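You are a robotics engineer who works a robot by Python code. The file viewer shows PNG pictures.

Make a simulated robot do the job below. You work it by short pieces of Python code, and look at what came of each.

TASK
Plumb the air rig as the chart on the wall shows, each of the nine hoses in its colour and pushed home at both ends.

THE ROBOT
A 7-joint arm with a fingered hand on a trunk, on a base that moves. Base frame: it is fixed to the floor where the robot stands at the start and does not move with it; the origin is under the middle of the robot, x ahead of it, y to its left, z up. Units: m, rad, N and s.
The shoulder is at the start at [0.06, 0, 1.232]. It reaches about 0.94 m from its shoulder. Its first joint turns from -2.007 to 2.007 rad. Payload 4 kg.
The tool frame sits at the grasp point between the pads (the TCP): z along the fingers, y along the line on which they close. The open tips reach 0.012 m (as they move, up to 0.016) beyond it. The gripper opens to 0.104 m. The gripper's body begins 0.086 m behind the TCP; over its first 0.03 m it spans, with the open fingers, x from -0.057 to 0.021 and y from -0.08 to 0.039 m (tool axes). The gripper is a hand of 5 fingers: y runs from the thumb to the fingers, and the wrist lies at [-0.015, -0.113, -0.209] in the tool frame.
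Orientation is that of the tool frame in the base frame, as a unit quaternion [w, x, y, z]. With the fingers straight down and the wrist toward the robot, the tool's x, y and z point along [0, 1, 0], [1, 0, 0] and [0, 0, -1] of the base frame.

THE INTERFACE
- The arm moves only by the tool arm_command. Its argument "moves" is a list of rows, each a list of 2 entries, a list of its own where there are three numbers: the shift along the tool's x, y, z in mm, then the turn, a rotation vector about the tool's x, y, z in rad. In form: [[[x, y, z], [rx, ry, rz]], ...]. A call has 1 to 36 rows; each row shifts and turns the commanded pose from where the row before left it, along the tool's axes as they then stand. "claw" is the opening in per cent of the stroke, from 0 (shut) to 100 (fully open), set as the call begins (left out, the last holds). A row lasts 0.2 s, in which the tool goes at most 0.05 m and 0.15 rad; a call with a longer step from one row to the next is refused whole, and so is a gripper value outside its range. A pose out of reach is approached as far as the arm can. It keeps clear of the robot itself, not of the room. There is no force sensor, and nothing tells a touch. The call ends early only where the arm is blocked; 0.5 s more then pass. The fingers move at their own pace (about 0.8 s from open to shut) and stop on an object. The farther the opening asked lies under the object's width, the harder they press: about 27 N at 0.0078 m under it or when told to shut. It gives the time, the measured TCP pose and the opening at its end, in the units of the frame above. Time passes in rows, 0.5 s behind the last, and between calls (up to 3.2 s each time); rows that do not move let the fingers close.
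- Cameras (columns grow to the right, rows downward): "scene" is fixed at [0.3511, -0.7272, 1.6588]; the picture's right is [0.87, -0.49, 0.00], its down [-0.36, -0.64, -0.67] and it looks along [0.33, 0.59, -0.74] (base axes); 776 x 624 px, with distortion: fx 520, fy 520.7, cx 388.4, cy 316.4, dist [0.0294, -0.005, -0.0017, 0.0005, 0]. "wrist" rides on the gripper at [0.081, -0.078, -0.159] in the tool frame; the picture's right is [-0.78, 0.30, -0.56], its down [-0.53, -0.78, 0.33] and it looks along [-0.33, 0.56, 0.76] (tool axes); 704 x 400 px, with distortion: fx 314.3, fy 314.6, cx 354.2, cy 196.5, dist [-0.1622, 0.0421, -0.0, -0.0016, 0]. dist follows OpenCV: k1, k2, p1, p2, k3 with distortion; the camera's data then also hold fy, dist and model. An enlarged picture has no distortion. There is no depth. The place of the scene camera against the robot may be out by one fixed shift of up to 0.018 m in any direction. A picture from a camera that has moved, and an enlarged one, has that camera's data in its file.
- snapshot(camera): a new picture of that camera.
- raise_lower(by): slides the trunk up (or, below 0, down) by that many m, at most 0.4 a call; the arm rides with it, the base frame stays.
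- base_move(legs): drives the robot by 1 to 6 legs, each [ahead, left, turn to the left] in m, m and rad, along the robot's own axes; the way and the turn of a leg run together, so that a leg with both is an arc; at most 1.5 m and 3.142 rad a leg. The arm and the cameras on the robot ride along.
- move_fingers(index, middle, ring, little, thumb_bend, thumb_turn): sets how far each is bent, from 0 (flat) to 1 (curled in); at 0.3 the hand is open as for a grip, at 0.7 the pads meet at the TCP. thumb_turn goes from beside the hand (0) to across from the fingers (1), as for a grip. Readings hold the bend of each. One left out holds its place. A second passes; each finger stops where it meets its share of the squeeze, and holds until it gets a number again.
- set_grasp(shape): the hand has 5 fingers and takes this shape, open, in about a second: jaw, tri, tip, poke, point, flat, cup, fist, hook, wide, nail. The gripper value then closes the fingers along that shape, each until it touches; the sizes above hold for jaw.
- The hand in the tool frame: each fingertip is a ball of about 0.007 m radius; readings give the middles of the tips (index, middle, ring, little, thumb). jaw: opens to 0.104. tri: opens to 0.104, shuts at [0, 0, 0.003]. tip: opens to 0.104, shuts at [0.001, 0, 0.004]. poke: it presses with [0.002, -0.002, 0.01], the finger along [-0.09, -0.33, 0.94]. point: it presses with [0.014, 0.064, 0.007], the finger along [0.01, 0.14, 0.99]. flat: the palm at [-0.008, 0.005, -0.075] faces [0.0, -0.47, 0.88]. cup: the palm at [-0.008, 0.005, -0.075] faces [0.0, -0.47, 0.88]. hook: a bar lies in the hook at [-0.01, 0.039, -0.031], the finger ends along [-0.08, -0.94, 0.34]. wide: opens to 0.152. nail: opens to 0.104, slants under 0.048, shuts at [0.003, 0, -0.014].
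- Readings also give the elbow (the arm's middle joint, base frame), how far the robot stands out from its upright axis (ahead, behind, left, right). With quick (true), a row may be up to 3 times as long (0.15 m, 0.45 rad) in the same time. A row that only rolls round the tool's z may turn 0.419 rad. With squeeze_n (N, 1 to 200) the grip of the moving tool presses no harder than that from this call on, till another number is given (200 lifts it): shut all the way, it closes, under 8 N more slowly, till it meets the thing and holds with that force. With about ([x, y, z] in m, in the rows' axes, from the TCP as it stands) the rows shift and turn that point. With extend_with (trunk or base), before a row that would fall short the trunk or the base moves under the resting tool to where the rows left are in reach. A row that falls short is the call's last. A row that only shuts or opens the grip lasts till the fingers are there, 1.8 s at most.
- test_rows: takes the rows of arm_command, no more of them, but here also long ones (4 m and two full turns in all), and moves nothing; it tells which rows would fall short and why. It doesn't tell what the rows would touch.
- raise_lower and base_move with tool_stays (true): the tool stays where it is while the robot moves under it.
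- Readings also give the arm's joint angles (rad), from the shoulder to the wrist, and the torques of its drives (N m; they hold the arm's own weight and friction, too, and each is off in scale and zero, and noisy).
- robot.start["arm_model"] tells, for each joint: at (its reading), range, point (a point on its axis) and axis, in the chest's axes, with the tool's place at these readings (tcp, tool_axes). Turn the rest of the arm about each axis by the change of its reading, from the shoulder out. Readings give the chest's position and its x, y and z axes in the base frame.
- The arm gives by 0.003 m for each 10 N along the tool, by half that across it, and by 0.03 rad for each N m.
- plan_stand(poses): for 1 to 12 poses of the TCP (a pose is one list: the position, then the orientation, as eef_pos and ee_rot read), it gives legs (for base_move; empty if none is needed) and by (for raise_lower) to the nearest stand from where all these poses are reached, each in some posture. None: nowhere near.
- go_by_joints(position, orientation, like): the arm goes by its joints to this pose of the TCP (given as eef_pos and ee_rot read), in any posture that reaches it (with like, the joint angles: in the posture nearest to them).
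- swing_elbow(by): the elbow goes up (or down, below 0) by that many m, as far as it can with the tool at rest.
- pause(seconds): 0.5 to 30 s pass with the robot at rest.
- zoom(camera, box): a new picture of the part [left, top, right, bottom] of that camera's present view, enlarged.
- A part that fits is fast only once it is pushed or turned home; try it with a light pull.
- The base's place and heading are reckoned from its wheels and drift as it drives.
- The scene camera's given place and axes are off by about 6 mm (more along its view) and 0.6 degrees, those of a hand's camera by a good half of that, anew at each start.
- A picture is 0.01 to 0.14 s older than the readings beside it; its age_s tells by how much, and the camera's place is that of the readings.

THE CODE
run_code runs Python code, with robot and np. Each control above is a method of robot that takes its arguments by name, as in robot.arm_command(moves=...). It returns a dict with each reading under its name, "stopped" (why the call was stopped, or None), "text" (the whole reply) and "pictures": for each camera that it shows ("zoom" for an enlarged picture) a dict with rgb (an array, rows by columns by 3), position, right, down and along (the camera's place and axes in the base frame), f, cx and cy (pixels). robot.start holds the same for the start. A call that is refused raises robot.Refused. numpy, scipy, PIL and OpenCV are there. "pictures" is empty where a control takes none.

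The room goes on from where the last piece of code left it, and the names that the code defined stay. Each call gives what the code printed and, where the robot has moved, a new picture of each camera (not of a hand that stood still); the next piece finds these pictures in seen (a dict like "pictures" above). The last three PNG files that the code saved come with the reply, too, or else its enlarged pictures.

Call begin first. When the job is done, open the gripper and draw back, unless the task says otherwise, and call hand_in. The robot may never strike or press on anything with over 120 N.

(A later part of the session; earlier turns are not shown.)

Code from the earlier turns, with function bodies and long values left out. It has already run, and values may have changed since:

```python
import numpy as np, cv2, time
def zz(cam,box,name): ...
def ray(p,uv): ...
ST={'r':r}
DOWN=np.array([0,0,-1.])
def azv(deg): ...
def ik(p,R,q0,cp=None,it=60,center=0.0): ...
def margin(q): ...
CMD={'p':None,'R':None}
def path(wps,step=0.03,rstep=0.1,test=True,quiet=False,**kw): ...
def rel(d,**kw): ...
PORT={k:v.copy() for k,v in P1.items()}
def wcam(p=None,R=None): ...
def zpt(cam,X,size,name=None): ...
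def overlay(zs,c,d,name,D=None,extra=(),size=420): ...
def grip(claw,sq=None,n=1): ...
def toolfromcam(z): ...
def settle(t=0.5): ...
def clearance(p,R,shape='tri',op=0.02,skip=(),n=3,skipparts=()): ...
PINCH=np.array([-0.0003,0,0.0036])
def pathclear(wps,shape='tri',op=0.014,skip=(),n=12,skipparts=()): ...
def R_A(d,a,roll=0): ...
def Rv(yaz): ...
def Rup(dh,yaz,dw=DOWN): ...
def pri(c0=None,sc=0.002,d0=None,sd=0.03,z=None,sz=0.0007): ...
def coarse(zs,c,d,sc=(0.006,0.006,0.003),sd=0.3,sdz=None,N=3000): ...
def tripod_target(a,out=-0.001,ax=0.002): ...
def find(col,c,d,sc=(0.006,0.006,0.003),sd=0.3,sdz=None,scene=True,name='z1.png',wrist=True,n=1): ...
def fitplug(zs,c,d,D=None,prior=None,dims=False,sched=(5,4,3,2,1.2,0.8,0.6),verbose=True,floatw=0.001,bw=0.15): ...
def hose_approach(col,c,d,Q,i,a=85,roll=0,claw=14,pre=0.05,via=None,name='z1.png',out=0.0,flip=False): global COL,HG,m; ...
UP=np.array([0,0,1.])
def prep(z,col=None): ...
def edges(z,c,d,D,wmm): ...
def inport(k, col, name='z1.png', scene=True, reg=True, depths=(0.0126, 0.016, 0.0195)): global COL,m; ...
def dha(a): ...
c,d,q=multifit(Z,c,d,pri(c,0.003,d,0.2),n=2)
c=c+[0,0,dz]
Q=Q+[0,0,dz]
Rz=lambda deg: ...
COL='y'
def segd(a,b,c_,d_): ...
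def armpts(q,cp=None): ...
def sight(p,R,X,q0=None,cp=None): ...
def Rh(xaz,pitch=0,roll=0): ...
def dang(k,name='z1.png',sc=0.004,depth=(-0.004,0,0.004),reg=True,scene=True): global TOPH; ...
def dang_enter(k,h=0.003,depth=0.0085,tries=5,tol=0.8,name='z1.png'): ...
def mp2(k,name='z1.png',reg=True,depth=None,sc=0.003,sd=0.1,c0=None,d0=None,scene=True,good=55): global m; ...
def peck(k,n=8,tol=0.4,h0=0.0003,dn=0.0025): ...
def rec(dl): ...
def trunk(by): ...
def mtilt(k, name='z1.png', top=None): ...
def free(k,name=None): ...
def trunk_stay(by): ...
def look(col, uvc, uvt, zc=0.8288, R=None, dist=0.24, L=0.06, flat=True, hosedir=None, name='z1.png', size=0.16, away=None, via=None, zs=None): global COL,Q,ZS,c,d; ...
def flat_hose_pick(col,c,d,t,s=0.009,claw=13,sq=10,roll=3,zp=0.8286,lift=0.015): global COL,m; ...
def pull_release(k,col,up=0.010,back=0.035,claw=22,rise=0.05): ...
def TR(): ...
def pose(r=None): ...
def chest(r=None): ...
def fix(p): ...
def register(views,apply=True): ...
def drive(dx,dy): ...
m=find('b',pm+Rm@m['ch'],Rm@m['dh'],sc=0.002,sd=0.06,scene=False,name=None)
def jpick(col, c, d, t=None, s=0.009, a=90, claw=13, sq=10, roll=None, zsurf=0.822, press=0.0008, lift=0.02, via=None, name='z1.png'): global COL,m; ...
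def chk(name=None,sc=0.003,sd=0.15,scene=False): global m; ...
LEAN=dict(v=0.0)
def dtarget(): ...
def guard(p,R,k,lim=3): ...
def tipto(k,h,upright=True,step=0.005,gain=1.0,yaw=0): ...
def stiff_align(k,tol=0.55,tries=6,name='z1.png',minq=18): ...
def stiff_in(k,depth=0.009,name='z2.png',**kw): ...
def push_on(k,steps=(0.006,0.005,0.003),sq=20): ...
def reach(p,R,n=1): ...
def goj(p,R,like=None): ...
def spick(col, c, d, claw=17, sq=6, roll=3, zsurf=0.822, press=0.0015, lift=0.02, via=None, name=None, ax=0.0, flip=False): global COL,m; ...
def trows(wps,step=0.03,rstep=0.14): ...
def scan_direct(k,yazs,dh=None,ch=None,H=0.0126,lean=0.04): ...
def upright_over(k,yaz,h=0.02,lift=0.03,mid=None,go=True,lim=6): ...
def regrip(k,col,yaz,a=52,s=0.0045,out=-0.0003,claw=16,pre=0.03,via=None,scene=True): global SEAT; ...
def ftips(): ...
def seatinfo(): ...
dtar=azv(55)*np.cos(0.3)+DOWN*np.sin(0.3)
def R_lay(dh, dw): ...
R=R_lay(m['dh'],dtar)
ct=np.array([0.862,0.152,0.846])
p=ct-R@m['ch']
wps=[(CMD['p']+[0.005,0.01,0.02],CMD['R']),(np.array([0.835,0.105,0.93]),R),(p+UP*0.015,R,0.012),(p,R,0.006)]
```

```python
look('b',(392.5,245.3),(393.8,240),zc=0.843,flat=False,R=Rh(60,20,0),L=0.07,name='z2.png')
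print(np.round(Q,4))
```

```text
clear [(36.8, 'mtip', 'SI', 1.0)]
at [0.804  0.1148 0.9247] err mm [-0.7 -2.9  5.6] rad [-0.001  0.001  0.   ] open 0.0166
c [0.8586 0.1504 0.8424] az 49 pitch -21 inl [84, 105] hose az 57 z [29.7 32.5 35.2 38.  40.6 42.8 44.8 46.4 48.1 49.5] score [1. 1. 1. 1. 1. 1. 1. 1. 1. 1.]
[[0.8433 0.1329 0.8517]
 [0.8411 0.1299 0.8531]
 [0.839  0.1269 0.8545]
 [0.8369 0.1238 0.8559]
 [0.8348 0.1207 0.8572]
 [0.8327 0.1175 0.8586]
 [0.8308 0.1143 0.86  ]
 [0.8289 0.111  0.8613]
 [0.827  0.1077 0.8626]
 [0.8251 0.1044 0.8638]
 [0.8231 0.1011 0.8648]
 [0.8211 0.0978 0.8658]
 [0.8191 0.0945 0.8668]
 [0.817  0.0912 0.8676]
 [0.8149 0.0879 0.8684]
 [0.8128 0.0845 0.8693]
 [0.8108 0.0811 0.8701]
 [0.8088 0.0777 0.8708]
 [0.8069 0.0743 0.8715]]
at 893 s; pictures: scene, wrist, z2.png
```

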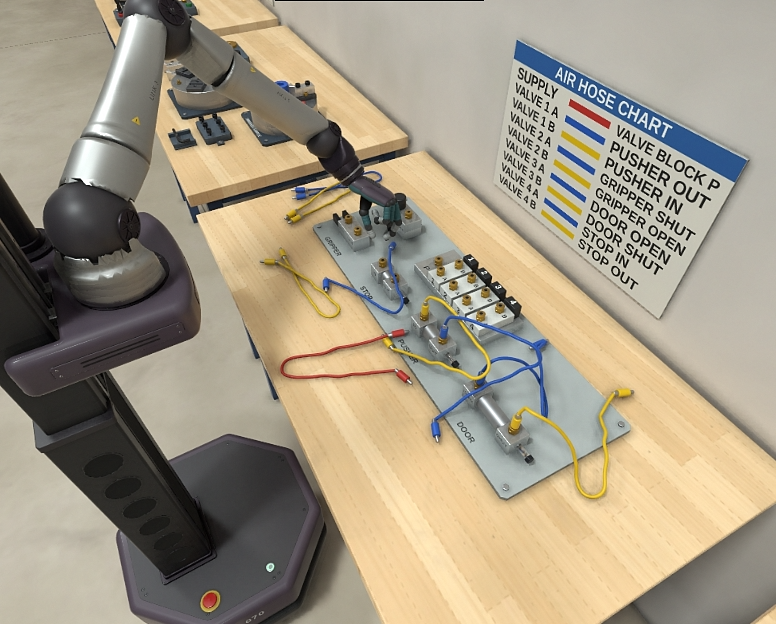

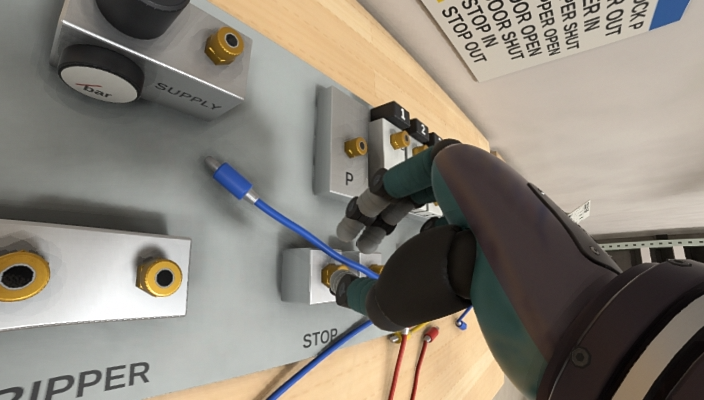

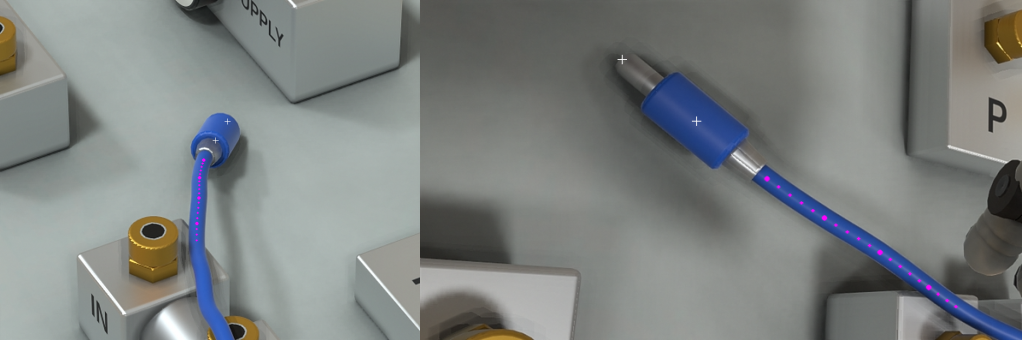

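```python
def hose_opts(Q,i,as_=(62,),rolls=(-15,-5,5,15)):
    t=Q[max(i-2,0)]-Q[i+2]
    for a in as_:
        for roll in rolls:
            Rg=R_A(t,a,roll);p=Q[i]-Rg@PINCH;q,e,el=ik(p,Rg,ST['r']['joint angles'],center=0.3)
            print(a,roll,clearance(p,Rg,op=0.015,n=3),round(e,4),round(margin(q),2),np.round(q,1))
hose_opts(Q,5,(60,68))
```

```text
60 -15 [(8.3, 'ldip', 'SI'), (11.3, 'rdip', 'SI'), (12.1, 'lpip', 'SI')] 0.0 0.89 [-1.1  1.5 -0.9  1.8  0.1 -0.3  1.5]
60 -5 [(10.2, 'ldip', 'SI'), (13.1, 'rdip', 'SI'), (13.3, 'lpip', 'SI')] 0.0 0.93 [-0.9  1.3 -0.7  1.7 -0.1 -0.2  1.4]
60 5 [(11.9, 'ldip', 'SI'), (14.4, 'lpip', 'SI'), (14.8, 'rdip', 'SI')] 0.0 1.0 [-0.6  1.1 -0.5  1.7 -0.1 -0.   1.3]
60 15 [(13.4, 'ldip', 'SI'), (15.4, 'lpip', 'SI'), (16.3, 'mtip', 'panel')] 0.0 1.09 [-0.4  1.1 -0.3  1.6 -0.   0.2  1.1]
68 -15 [(15.4, 'ldip', 'SI'), (16.8, 'ttip', 'panel'), (17.5, 'rdip', 'SI')] 0.0 0.86 [-1.1  1.5 -0.9  1.7 -0.  -0.1  1.5]
68 -5 [(17.7, 'ldip', 'SI'), (19.2, 'lpip', 'SI'), (19.3, 'ttip', 'panel')] 0.0 1.01 [-0.9  1.3 -0.7  1.6 -0.1  0.   1.4]
68 5 [(19.6, 'ldip', 'SI'), (19.7, 'mtip', 'panel'), (20.3, 'itip', 'panel')] 0.0 1.08 [-0.7  1.2 -0.5  1.6 -0.1  0.2  1.2]
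68 15 [(17.5, 'mtip', 'panel'), (17.9, 'itip', 'panel'), (21.3, 'ldip', 'SI')] 0.0 1.18 [-0.5  1.1 -0.3  1.5 -0.1  0.3  1.1]
at 893 s; pictures: none, as the robot has not moved
```

```python
hose_approach('b',c,d,Q,5,a=63,roll=-3,name='z2.png')
grip(0,sq=10);print(ftips())
path([(CMD['p']+[0,0,0.012],None,0.006),(CMD['p']+[0,-0.01,0.06],None,0.012)],test=False,quiet=True);settle()
pm,Rm=pose();m['dh']=m['dh']+[0,-0.35,0];m['dh']/=np.linalg.norm(m['dh']);m['ch']=m['ch']+[0,-0.014,0]
chk(None,sc=0.006,sd=0.2,scene=True);settle(3);chk('z1.png',scene=True)
```

```text
clear [(36.6, 'mtip', 'SI', 0.17), (25.0, 'ttip', 'stop', 1.0), (13.3, 'ldip', 'SI', 1.0)]
  t=895.3 locate score 1.00 inl [107] shift [-0.9  0.2 -0.6] hand [38.5  5.3 42.9] a=60.0 dy=0.16
  t=896.9 locate score 1.00 inl [106] shift [-0.1 -0.6 -0. ] hand [40.   5.  24.5] a=60.1 dy=0.16
   e [ 1.1 -0.3 -0.5]
  t=898.0 locate score 1.00 inl [109] shift [ 0.7 -1.1  0.3] hand [38.7  5.4 24.9] a=60.0 dy=0.16
   e [-0.1  0.  -0. ]
[[9.0, 3.0, 3.7], [-8.1, 7.0, 5.5], [-0.1, -9.8, 4.8]]
  t=901.8 score 0.72 inl [0, 0] c [0.8353 0.1326 0.8956] az 74 pitch -12 | hand [ 20.7 -11.3  28.1] a=71.5 dy=-0.26
    top [ 0.3 -5.6 21.3] [[6.5, -3.5, 2.2], [-8.1, 6.1, 5.5], [-0.2, -8.1, 3.9]]
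Traceback (most recent call last):
  File "code191", line 5, in <module>
    chk(None,sc=0.006,sd=0.2,scene=True);settle(3);chk('z1.png',scene=True)
    ~~~^^^^^^^^^^^^^^^^^^^^^^^^^^^^^^^^^
  File "code165", line 5, in chk
    if m['q'][-1]<25: raise RuntimeError('plug not seen')
                      ^^^^^^^^^^^^^^^^^^^^^^^^^^^^^^^^^^^
RuntimeError: plug not seen
at 902 s; pictures: scene, wrist, z2.png
```

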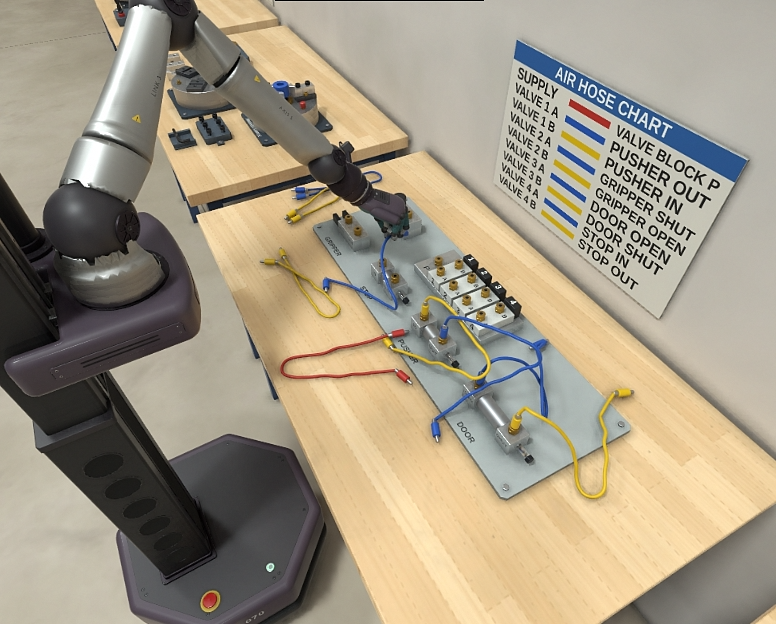

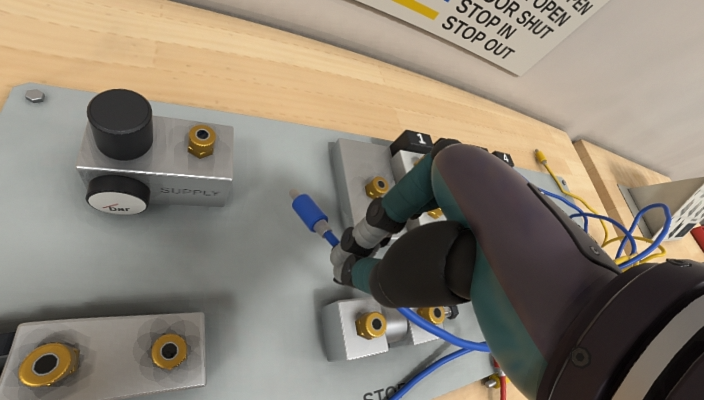

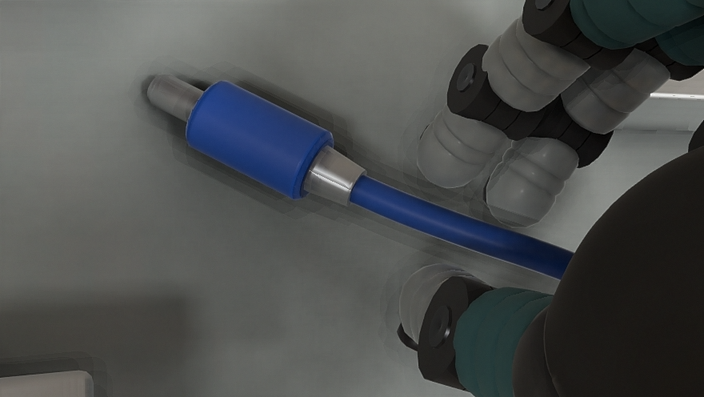

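```python
def refind(uv,uv2,dist=0.2,name='z1.png',scene=True):
    # re-acquire the held plug from wrist pixels of the sleeve's middle and the tip
    global m
    w=wcam();o,v=ray(w,uv);o,v2=ray(w,uv2);best=None
    zw=prep(zpt('wrist',o+v*dist,0.12),COL);zs=prep(zpt('scene',o+v*dist,0.14),COL);Z=[zs,zw] if scene else [zw]
    for ds in (dist-0.015,dist,dist+0.015):
        for dd in (0,0.012,0.02):
            c0=o+v*ds;d0=o+v2*(ds+dd)-c0;d0/=np.linalg.norm(d0)
            c1,d1,s=coarse([zw],c0,d0,0.004,0.15,N=600);c1,d1,q=fitplug([zw],c1,d1,sched=(2,1.2,0.7),verbose=False,prior=pri(c1,0.01,d1,0.3))
            if best is None or q[0]>best[0]: best=(q[0],c1,d1)
    _,c1,d1=best;pt,Rt=toolfromcam(zw);m=dict(c=c1,d=d1,ch=Rt.T@(c1-pt),dh=Rt.T@d1,pt=pt,Rt=Rt,q=[best[0]]);print('  inl',best[0],np.round(m['ch']*1000,1));seatinfo()
    overlay(Z,c1,d1,name,size=360)
refind((309,211),(293,191));zpt('wrist',pose()[0],0.09,'z2.png')
settle(3);chk('z3.png');seatinfo()
```

```text
inl 113 [28.2 25.4 27.9]
    a=48 dy=0.59 top [14.9 12.3 15.8] [[6.5, -3.5, 2.2], [-8.1, 6.1, 5.5], [-0.2, -8.1, 3.9]]
  t=904.8 score 0.99 inl [110] c [0.8706 0.1199 0.8991] az 16 pitch -26 | hand [28.2 25.3 27.7] a=47.7 dy=0.59
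    top [15.  12.2 15.7] [[6.5, -3.5, 2.2], [-8.1, 6.1, 5.5], [-0.2, -8.1, 3.9]]
    a=48 dy=0.59 top [15.  12.2 15.7] [[6.5, -3.5, 2.2], [-8.1, 6.1, 5.5], [-0.2, -8.1, 3.9]]
at 905 s; pictures: scene, wrist, z1.png, z2.png, z3.png
```

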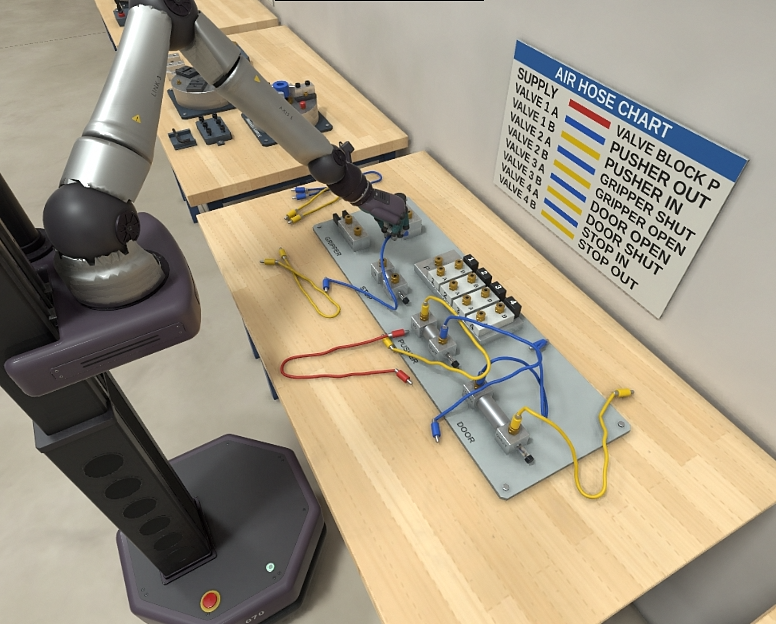

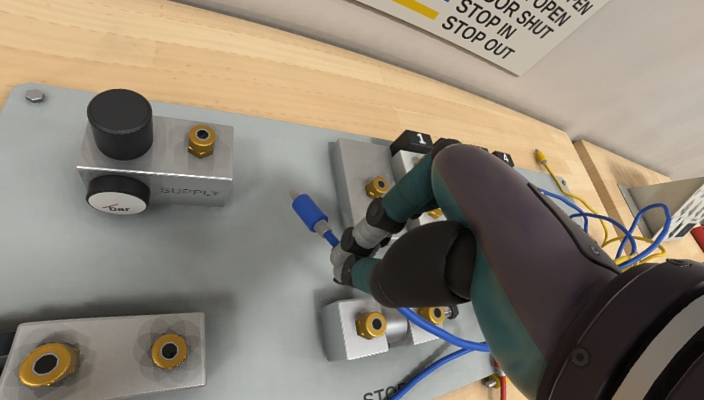

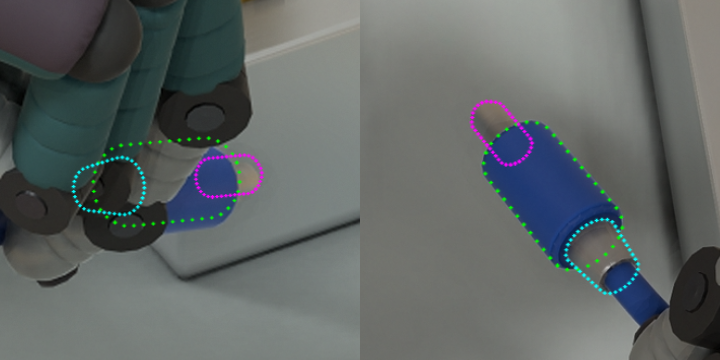

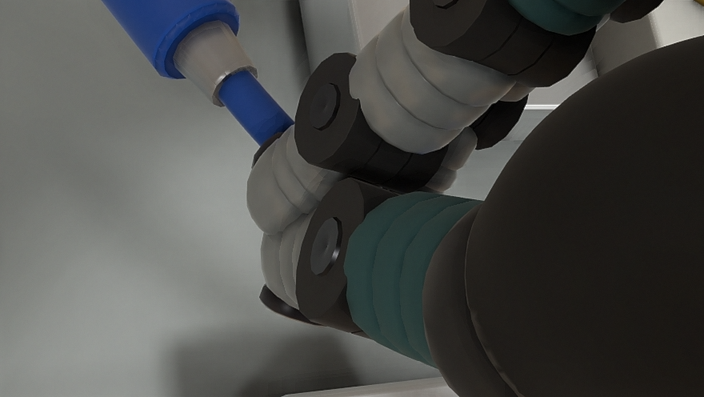

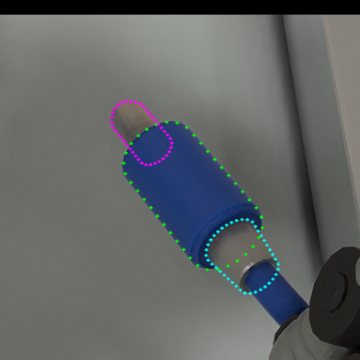

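```python
LEAN['v']=0.0
dh=m['dh'];scan_direct('4A',(-30,-15,0),H=0.018,lean=0)
mid=[(np.array([0.83,0.08,0.99]),Rup(dh,-45)),(np.array([0.86,-0.02,1.04]),Rup(dh,-20))]
print(pathclear(mid,op=0.003),trows(mid))
path(mid,step=0.015,rstep=0.08,quiet=True);settle();chk('z1.png',sc=0.004,scene=True);seatinfo()
```

```text
-30 [(40.2, 'idip', '4B'), (40.8, 'imid', '4B')] (28, 'itip', 0.56)
-15 [(40.9, 'idip', '4B'), (41.7, 'imid', '4B')] (29, 'itip', 0.85)
0 [(42.1, 'ipip', '3B'), (42.7, 'idip', '4B')] (29, 'itip', 1.07)
[(48.5, 'ttip', 'SI', 0.08), (99.0, 'itip', 'SI', 0.08)] (13, 'every row is in reach')
  t=910.4 score 1.76 inl [37, 72] c [ 0.8649 -0.0167  0.9929] az 30 pitch -81 | hand [30.6 32.8 21.2] a=57.2 dy=0.67
    top [16.7 18.  12.2] [[6.5, -3.5, 2.2], [-8.1, 6.1, 5.5], [-0.2, -8.1, 3.9]]
    a=57 dy=0.67 top [16.7 18.  12.2] [[6.5, -3.5, 2.2], [-8.1, 6.1, 5.5], [-0.2, -8.1, 3.9]]
at 911 s; pictures: scene, wrist, z1.png
```

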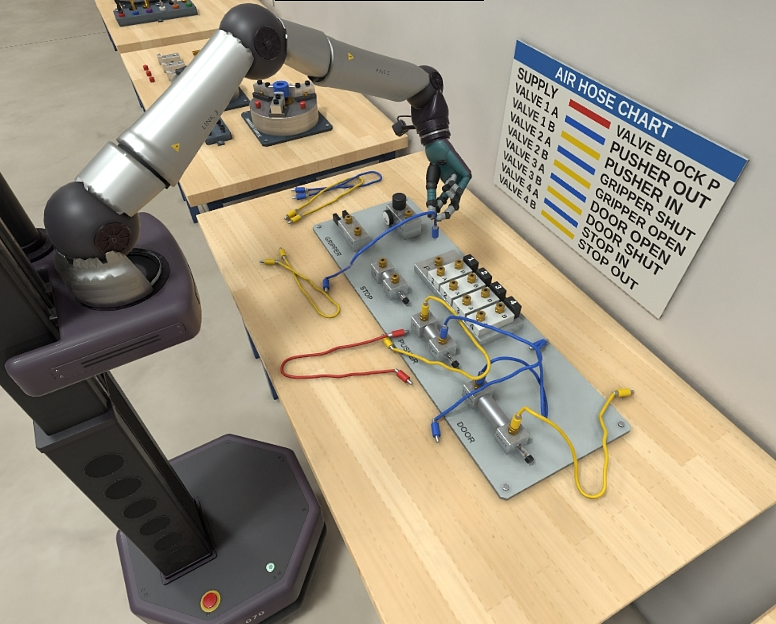

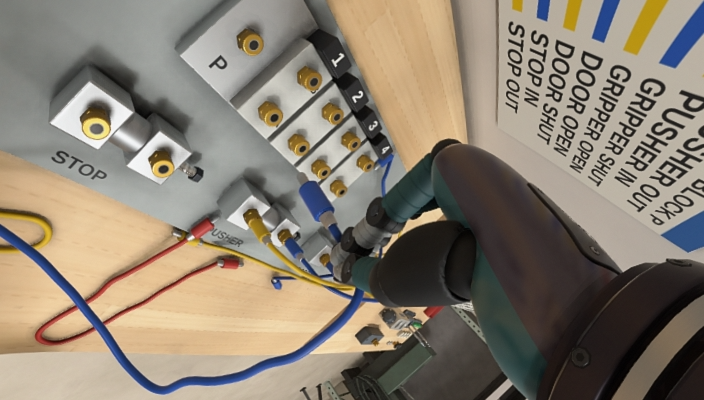

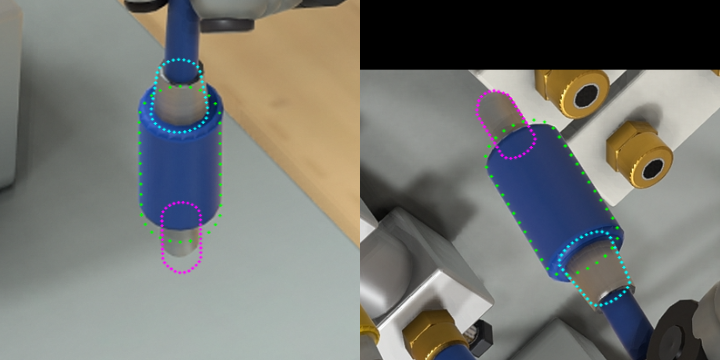

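```python
pm,Rm=pose();m=find('b',m['c'],m['d'],sc=0.003,sd=0.2,name=None,n=5);seatinfo()
upright_over('4A',-15,h=0.025,lift=0.03,mid=[(np.array([0.88,-0.12,1.03]),Rup(m['dh'],-15))]);mp2('4A','z1.png',sc=0.005,sd=0.2,good=70);seatinfo()
```

```text
t=910.4 score 1.97 inl [109, 115] c [ 0.8656 -0.0156  0.9942] az 41 pitch -79 | hand [29.9 31.4 20. ] a=61.3 dy=0.66
    a=61 dy=0.66 top [15.2 16.8 11.9] [[6.5, -3.5, 2.2], [-8.1, 6.1, 5.5], [-0.2, -8.1, 3.9]]
 entry clear [(37.4, 'ipip', '3B'), (37.6, 'ipip', '4B'), (39.8, 'imid', '4B')] sight (50, 'itip', 0.87)
 clear [(107.6, 'ipip', '2B', 1.0), (95.1, 'ipip', '4B', 1.0), (65.6, 'ipip', '4B', 1.0)]
  t=914.1 inl [79, 95] reg 5.2 [-0.8  0.3 -0.9] hand [29.1 33.4 18.3] TIP [ 4.2  0.9 24.8] tilt [4.5 2.1] open 0.0
    a=66 dy=0.71 top [14.8 17.7 11.9] [[6.5, -3.5, 2.2], [-8.1, 6.1, 5.5], [-0.2, -8.1, 3.9]]
at 915 s; pictures: scene, wrist, z1.png
```

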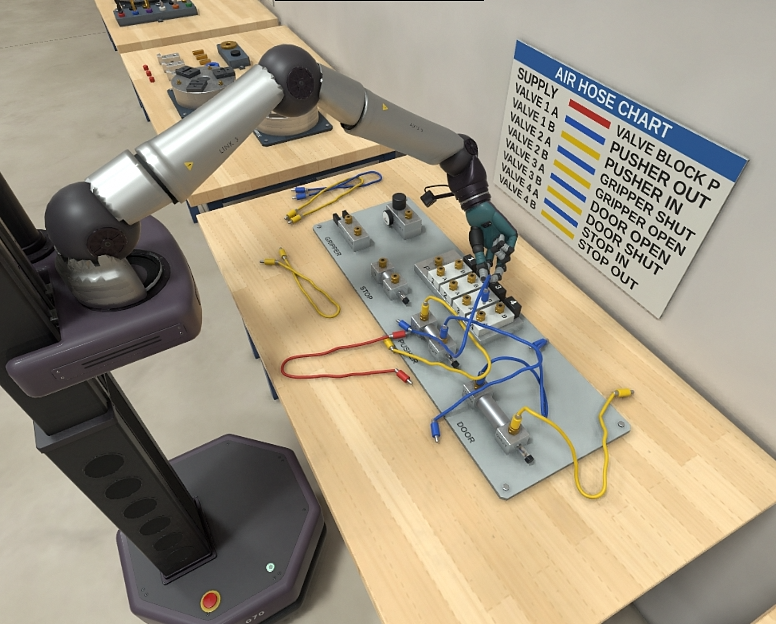

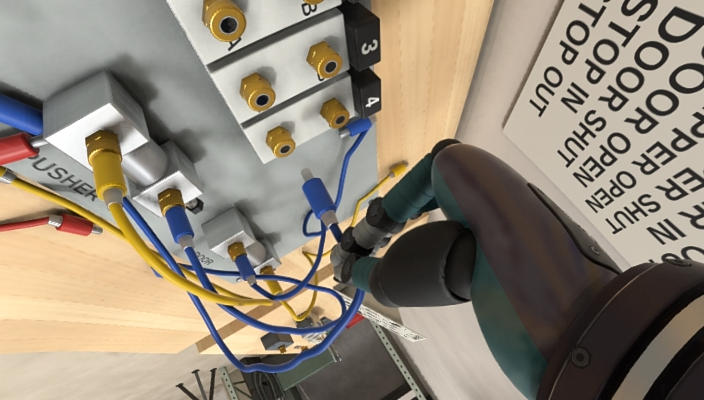

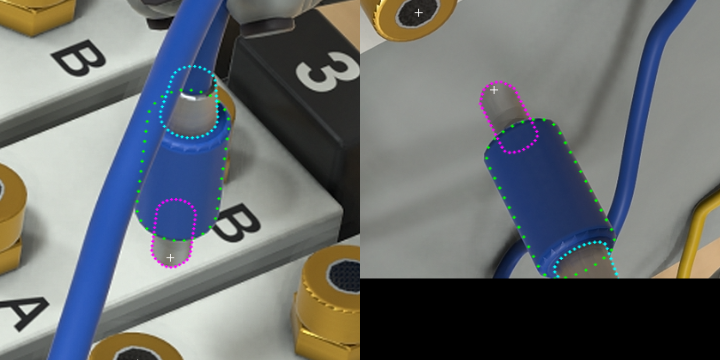

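```python
import inspect
mp2('4A')
ok=stiff_align('4A');print(ok)
```

```text
t=914.1 inl [85, 92] reg 5.2 [-0.8  0.3 -0.9] hand [29.1 33.2 18.5] TIP [ 3.9  0.7 24.9] tilt [4.2 2.1] open 0.0
  t=916.6 inl [82, 111] reg 4.6 [-0.8 -0.2  0.2] hand [29.3 33.  17.2] TIP [1.4 1.8 3.8] tilt [0.8 0.6] open 0.0
  t=917.9 inl [80, 116] reg 4.6 [-1.3  0.2 -0.8] hand [29.3 33.2 17.3] TIP [ 0.6 -0.6  1.5] tilt [0.9 0.7] open 0.0
  t=918.6 inl [75, 112] reg 4.6 [-1.2  0.2 -0.9] hand [29.3 33.2 17.4] TIP [ 0.3 -0.2  1.8] tilt [0.9 0.7] open 0.0
True
at 919 s; pictures: scene, wrist, z1.png
```

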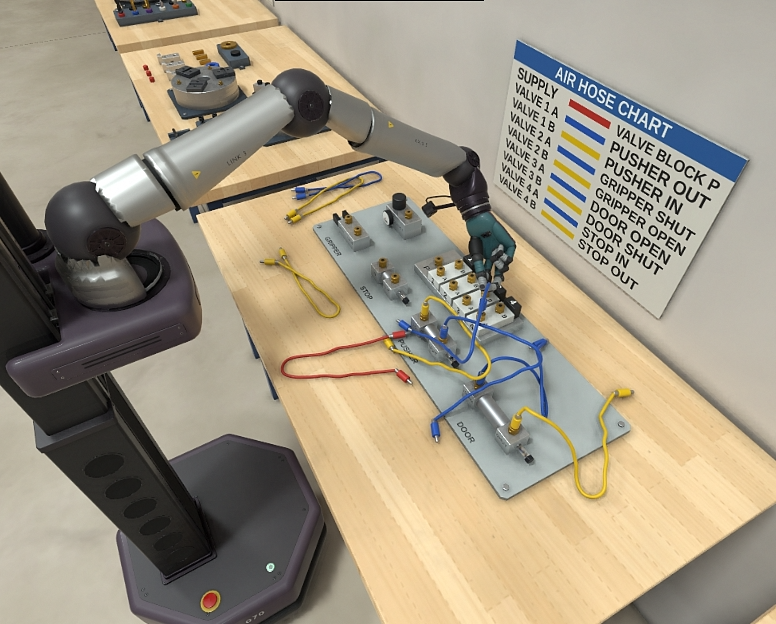

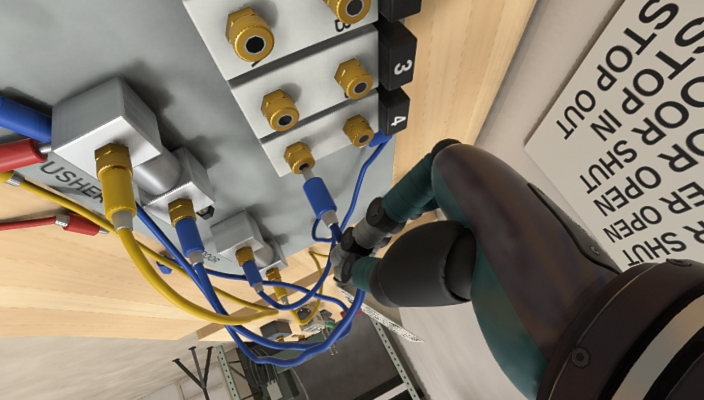

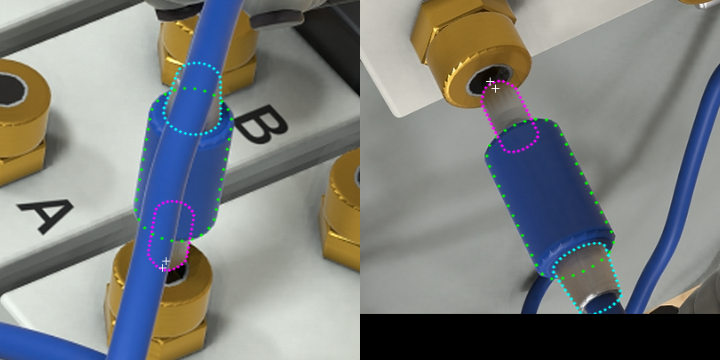

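```python
stiff_in('4A')
```

```text
t=920.8 inl [68, 101] reg 4.3 [ 1.   0.4 -0.6] hand [29.  32.2 16.5] TIP [-0.1 -0.4 -6.1] tilt [ 1.5 -0.4] open 0.0
at 921 s; pictures: scene, wrist, z2.png
```

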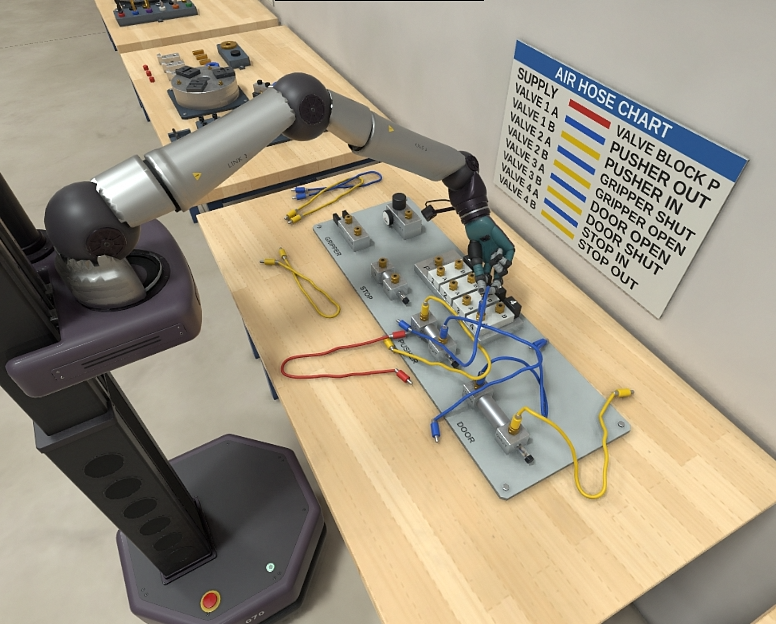

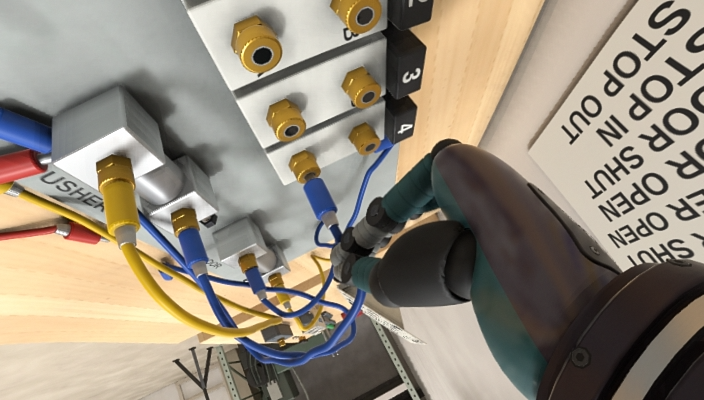

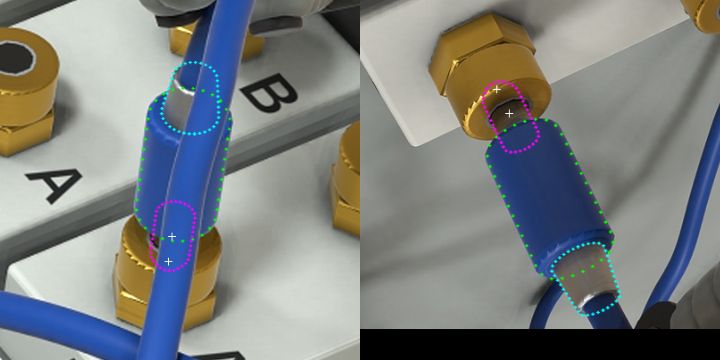

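```python
ok=push_on('4A',steps=(0.004,0.004),sq=14);print(ok)
```

```text
at [ 0.8811 -0.1761  0.9545] err mm [ 1.7 -0.2  5.1] rad [-0.001  0.006  0.004] open 0.0
  t=921.5 inl [83, 102] reg 4.0 [-0.7  0.4 -1. ] hand [27.6 32.2 14.7] H 18.4 tilt [-2.6 -1.5] open 0.0
at [ 0.8794 -0.1772  0.9509] err mm [ 0.9 -0.8  5.5] rad [-0.003  0.002  0.002] open 0.0
  t=922.9 inl [40, 25] reg 3.8 [-0.8 -0.1 -0. ] hand [27.3 31.1 12.4] H 16.7 tilt [-1.7 -2.4] open 0.0
False
at 923 s; pictures: scene, wrist, z2.png
```

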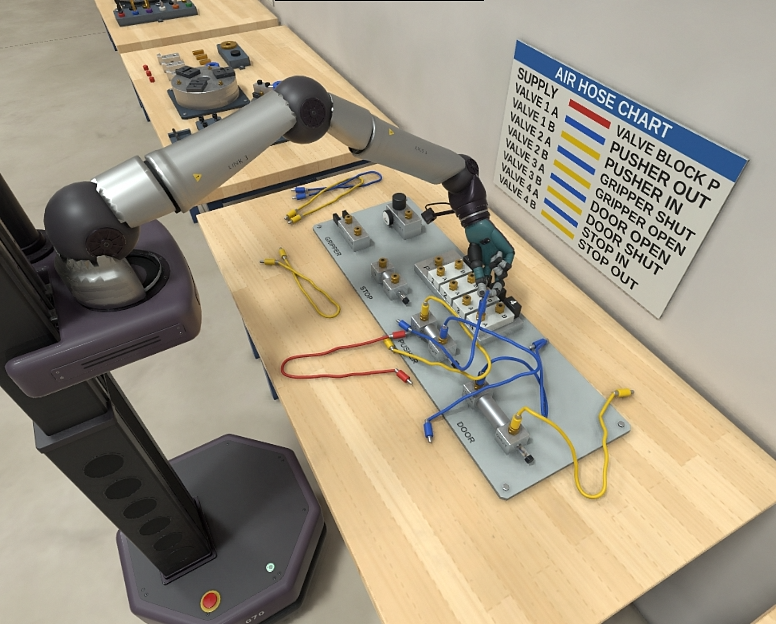

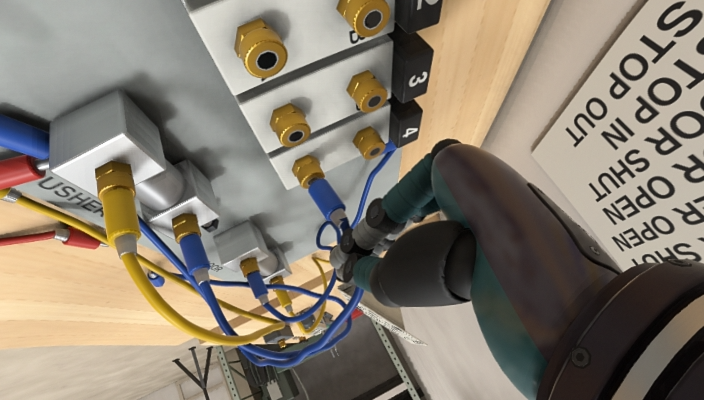

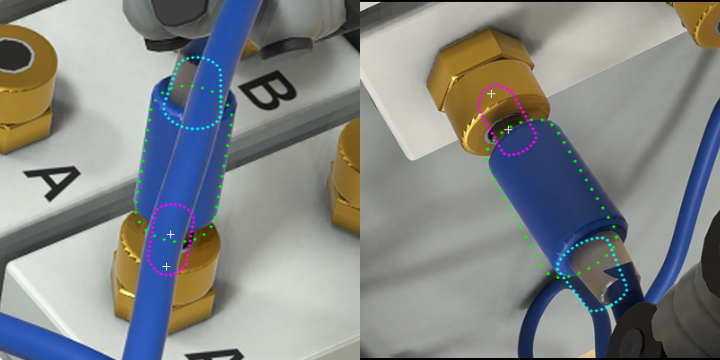

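```python
rel([0.0005,0.0005,0.005],step=0.003,test=False,quiet=True);settle()
mp2('4A','z1.png',sc=0.003,sd=0.2,good=45)
```

```text
t=924.9 inl [73, 80] reg 3.5 [ 0.3  0.8 -1.8] hand [27.1 32.7 12. ] TIP [-0.2 -0.3 -7.1] tilt [-5.6 -6.1] open 0.0
at 925 s; pictures: scene, wrist, z1.png
```

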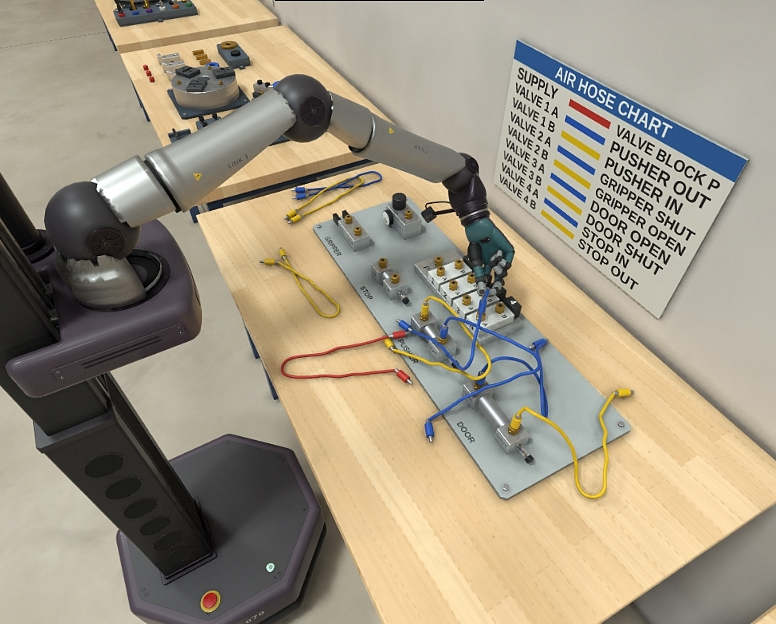

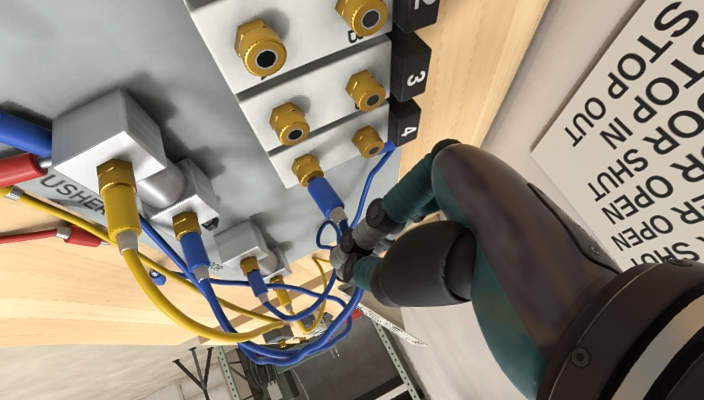

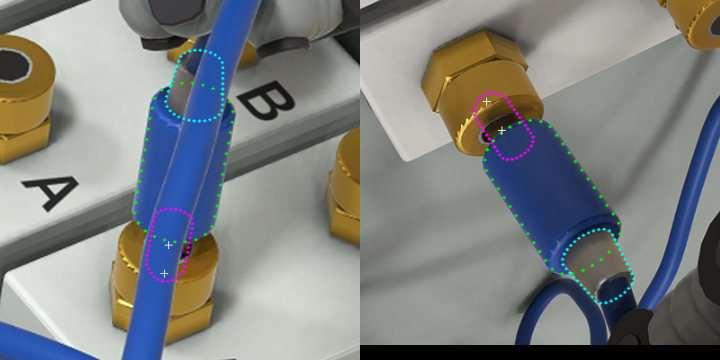

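```python
rel([-0.003,-0.003,-0.0005],step=0.003,test=False,quiet=True);settle()
mp2('4A','z1.png',sc=0.003,sd=0.2,good=45)
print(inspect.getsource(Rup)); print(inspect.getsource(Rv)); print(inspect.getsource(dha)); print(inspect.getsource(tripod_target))
for yaz in (-30,-15,0,15,30):
    Rg=Rup(dha(45),yaz);tg=tripod_target(45,0,0.003)+[0,0.001,0];pg=PORT['4A']+UP*0.018-Rg@tg
    print(yaz,clearance(pg,Rg,op=0.023,skip=('4A',)),clearance(pg-UP*0.008,Rg,op=0.012,skip=('4A',)),'angle',np.round(np.degrees(np.linalg.norm(R2rv(Rg@CMD['R'].T)))), np.round(pg-CMD['p'],3))
```

```text
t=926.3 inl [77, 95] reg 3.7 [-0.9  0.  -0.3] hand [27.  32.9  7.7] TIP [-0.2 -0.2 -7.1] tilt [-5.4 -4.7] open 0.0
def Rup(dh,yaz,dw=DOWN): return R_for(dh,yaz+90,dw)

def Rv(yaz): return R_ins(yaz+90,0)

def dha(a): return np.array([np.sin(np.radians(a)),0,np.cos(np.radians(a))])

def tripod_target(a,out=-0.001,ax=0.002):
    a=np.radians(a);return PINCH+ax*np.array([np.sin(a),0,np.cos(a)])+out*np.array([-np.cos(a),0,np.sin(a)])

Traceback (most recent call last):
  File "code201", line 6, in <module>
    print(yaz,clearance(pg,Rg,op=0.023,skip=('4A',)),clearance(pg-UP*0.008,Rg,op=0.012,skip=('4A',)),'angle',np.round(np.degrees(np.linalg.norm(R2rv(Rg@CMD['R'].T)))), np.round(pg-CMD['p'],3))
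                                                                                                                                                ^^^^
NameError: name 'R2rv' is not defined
at 926 s; pictures: scene, wrist, z1.png
```

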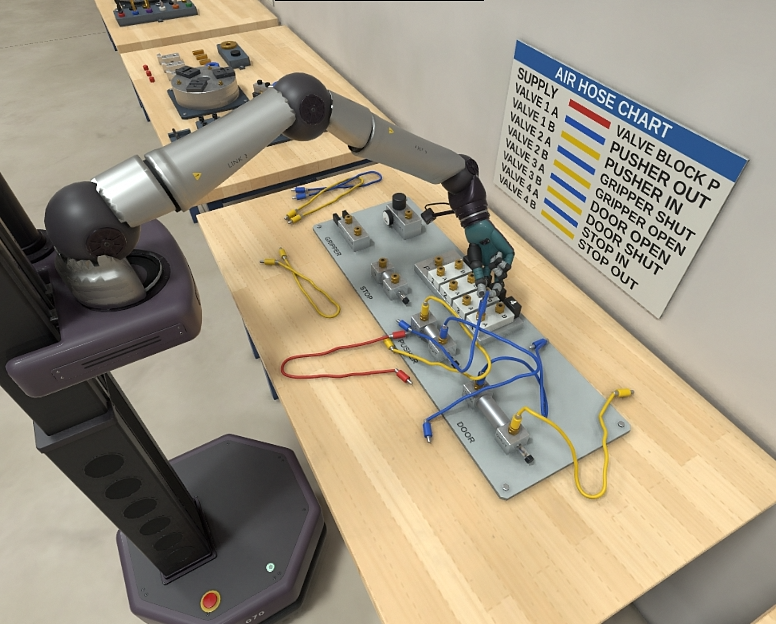

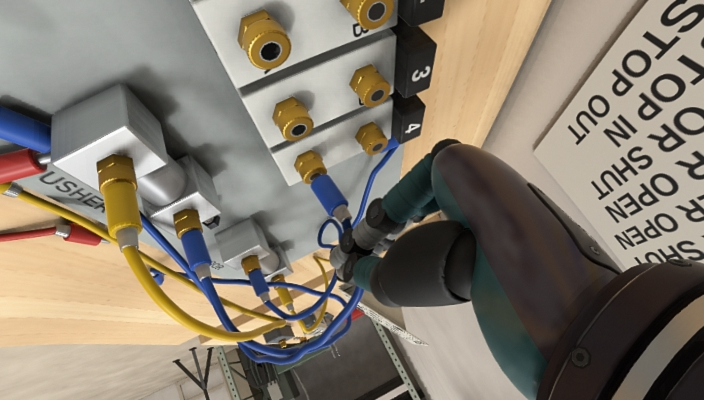

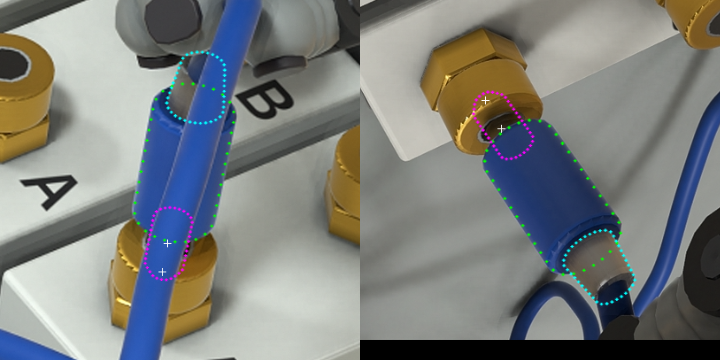

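```python
from scipy.spatial.transform import Rotation as Rot
def angR(A,B): return float(np.degrees(np.linalg.norm(Rot.from_matrix(A@B.T).as_rotvec())))
for yaz in (-45,-30,-15,0,15,30):
    Rg=Rup(dha(45),yaz);tg=tripod_target(45,0,0.003)+[0,0.001,0];pg=PORT['4A']+UP*0.018-Rg@tg
    print(yaz,clearance(pg,Rg,op=0.023,skip=('4A',)),clearance(pg-UP*0.008,Rg,op=0.012,skip=('4A',)),'angle',round(angR(Rg,CMD['R'])), np.round(pg-CMD['p'],3))
print(np.round(CMD['R'],2),CMD['p'],ST['r']['fingertips'])
```

```text
-45 [(13.2, 'idip', '4B'), (20.3, 'itip', '4B'), (20.4, 'imid', '4B')] [(7.1, 'idip', '4B'), (12.4, 'imid', '4B'), (15.8, 'itip', 'valves')] angle 59 [ 0.004  0.003 -0.036]
-30 [(11.5, 'idip', '4B'), (18.4, 'itip', '4B'), (20.4, 'imid', '4B')] [(5.3, 'idip', '4B'), (12.4, 'imid', '4B'), (15.8, 'itip', 'valves')] angle 52 [ 0.003  0.003 -0.036]
-15 [(11.9, 'idip', '4B'), (18.1, 'itip', '4B'), (20.9, 'imid', '4B')] [(6.7, 'idip', '4B'), (13.9, 'imid', '4B'), (15.8, 'itip', 'valves')] angle 49 [ 0.002  0.003 -0.036]
0 [(14.9, 'idip', '4B'), (19.4, 'itip', '4B'), (23.8, 'itip', 'valves')] [(11.2, 'idip', '4B'), (15.8, 'itip', 'valves'), (19.0, 'idip', 'valves')] angle 49 [ 0.002  0.003 -0.036]
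15 [(20.6, 'idip', '4B'), (22.1, 'itip', '4B'), (23.8, 'itip', 'valves')] [(15.8, 'itip', 'valves'), (17.7, 'idip', '4B'), (19.0, 'idip', 'valves')] angle 54 [ 0.001  0.003 -0.036]
30 [(19.8, 'idip', '3A'), (23.5, 'imid', '3A'), (23.8, 'itip', 'valves')] [(14.6, 'idip', '3A'), (15.8, 'itip', 'valves'), (15.8, 'imid', '3A')] angle 62 [ 0.     0.002 -0.036]
[[-0.48  0.68 -0.56]
 [ 0.59 -0.22 -0.78]
 [-0.65 -0.7  -0.29]] [ 0.876  -0.1789  0.9499] [[0.0066, -0.0035, 0.0024], [-0.0105, 0.0064, 0.0045], [-0.0244, -0.0041, -0.0658], [-0.0369, -0.0058, -0.0707], [-0.001, -0.007, 0.0037]]
at 926 s; pictures: none, as the robot has not moved
```

```python
grip(28)
bz=CMD['R'][:,2].copy()
path([(CMD['p']-bz*0.03,None,0.01)],test=False,quiet=True);settle()
inport('4A','b','z1.png')
```

```text
t=929.8 inl [57, 5] reg 3.9 [-0.7  0.2 -0.8] hand [25.9 31.9 38. ] H 19.8 tilt [-2. -2.] open 0.0308
at 930 s; pictures: scene, wrist, z1.png
```

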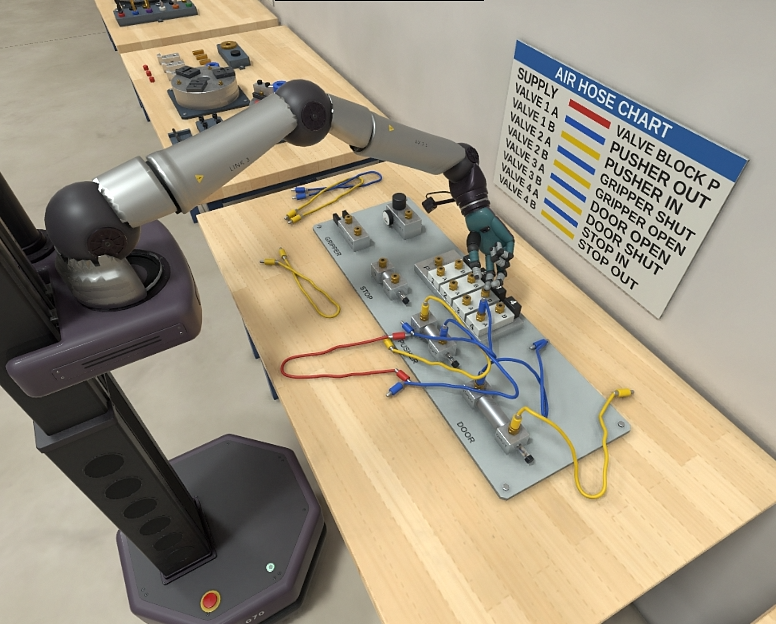

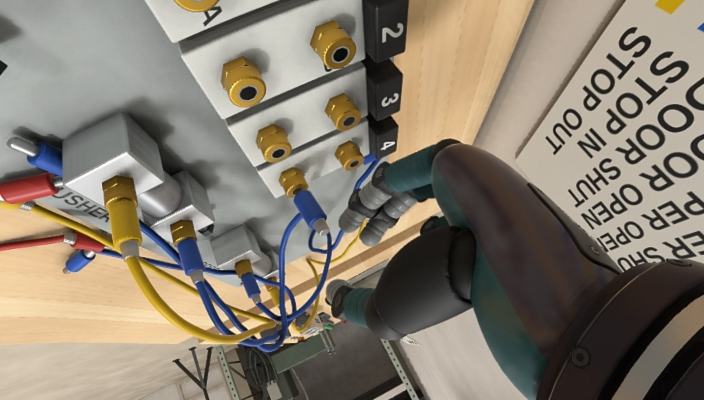

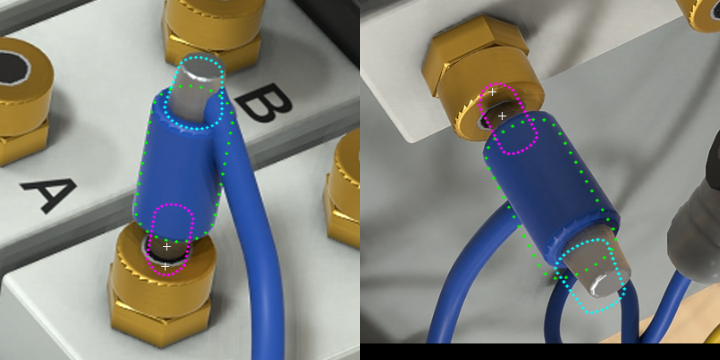

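```python
m['ch']=m['ch'];mp2('4A','z1.png',sc=0.003,sd=0.25,good=45)
```

```text
t=929.8 inl [85, 98] reg 3.9 [-0.7  0.2 -0.8] hand [26.6 33.1 37.1] TIP [-0.2 -0.2 -6.3] tilt [-5.7 -4.8] open 0.0308
at 930 s; pictures: z1.png
```

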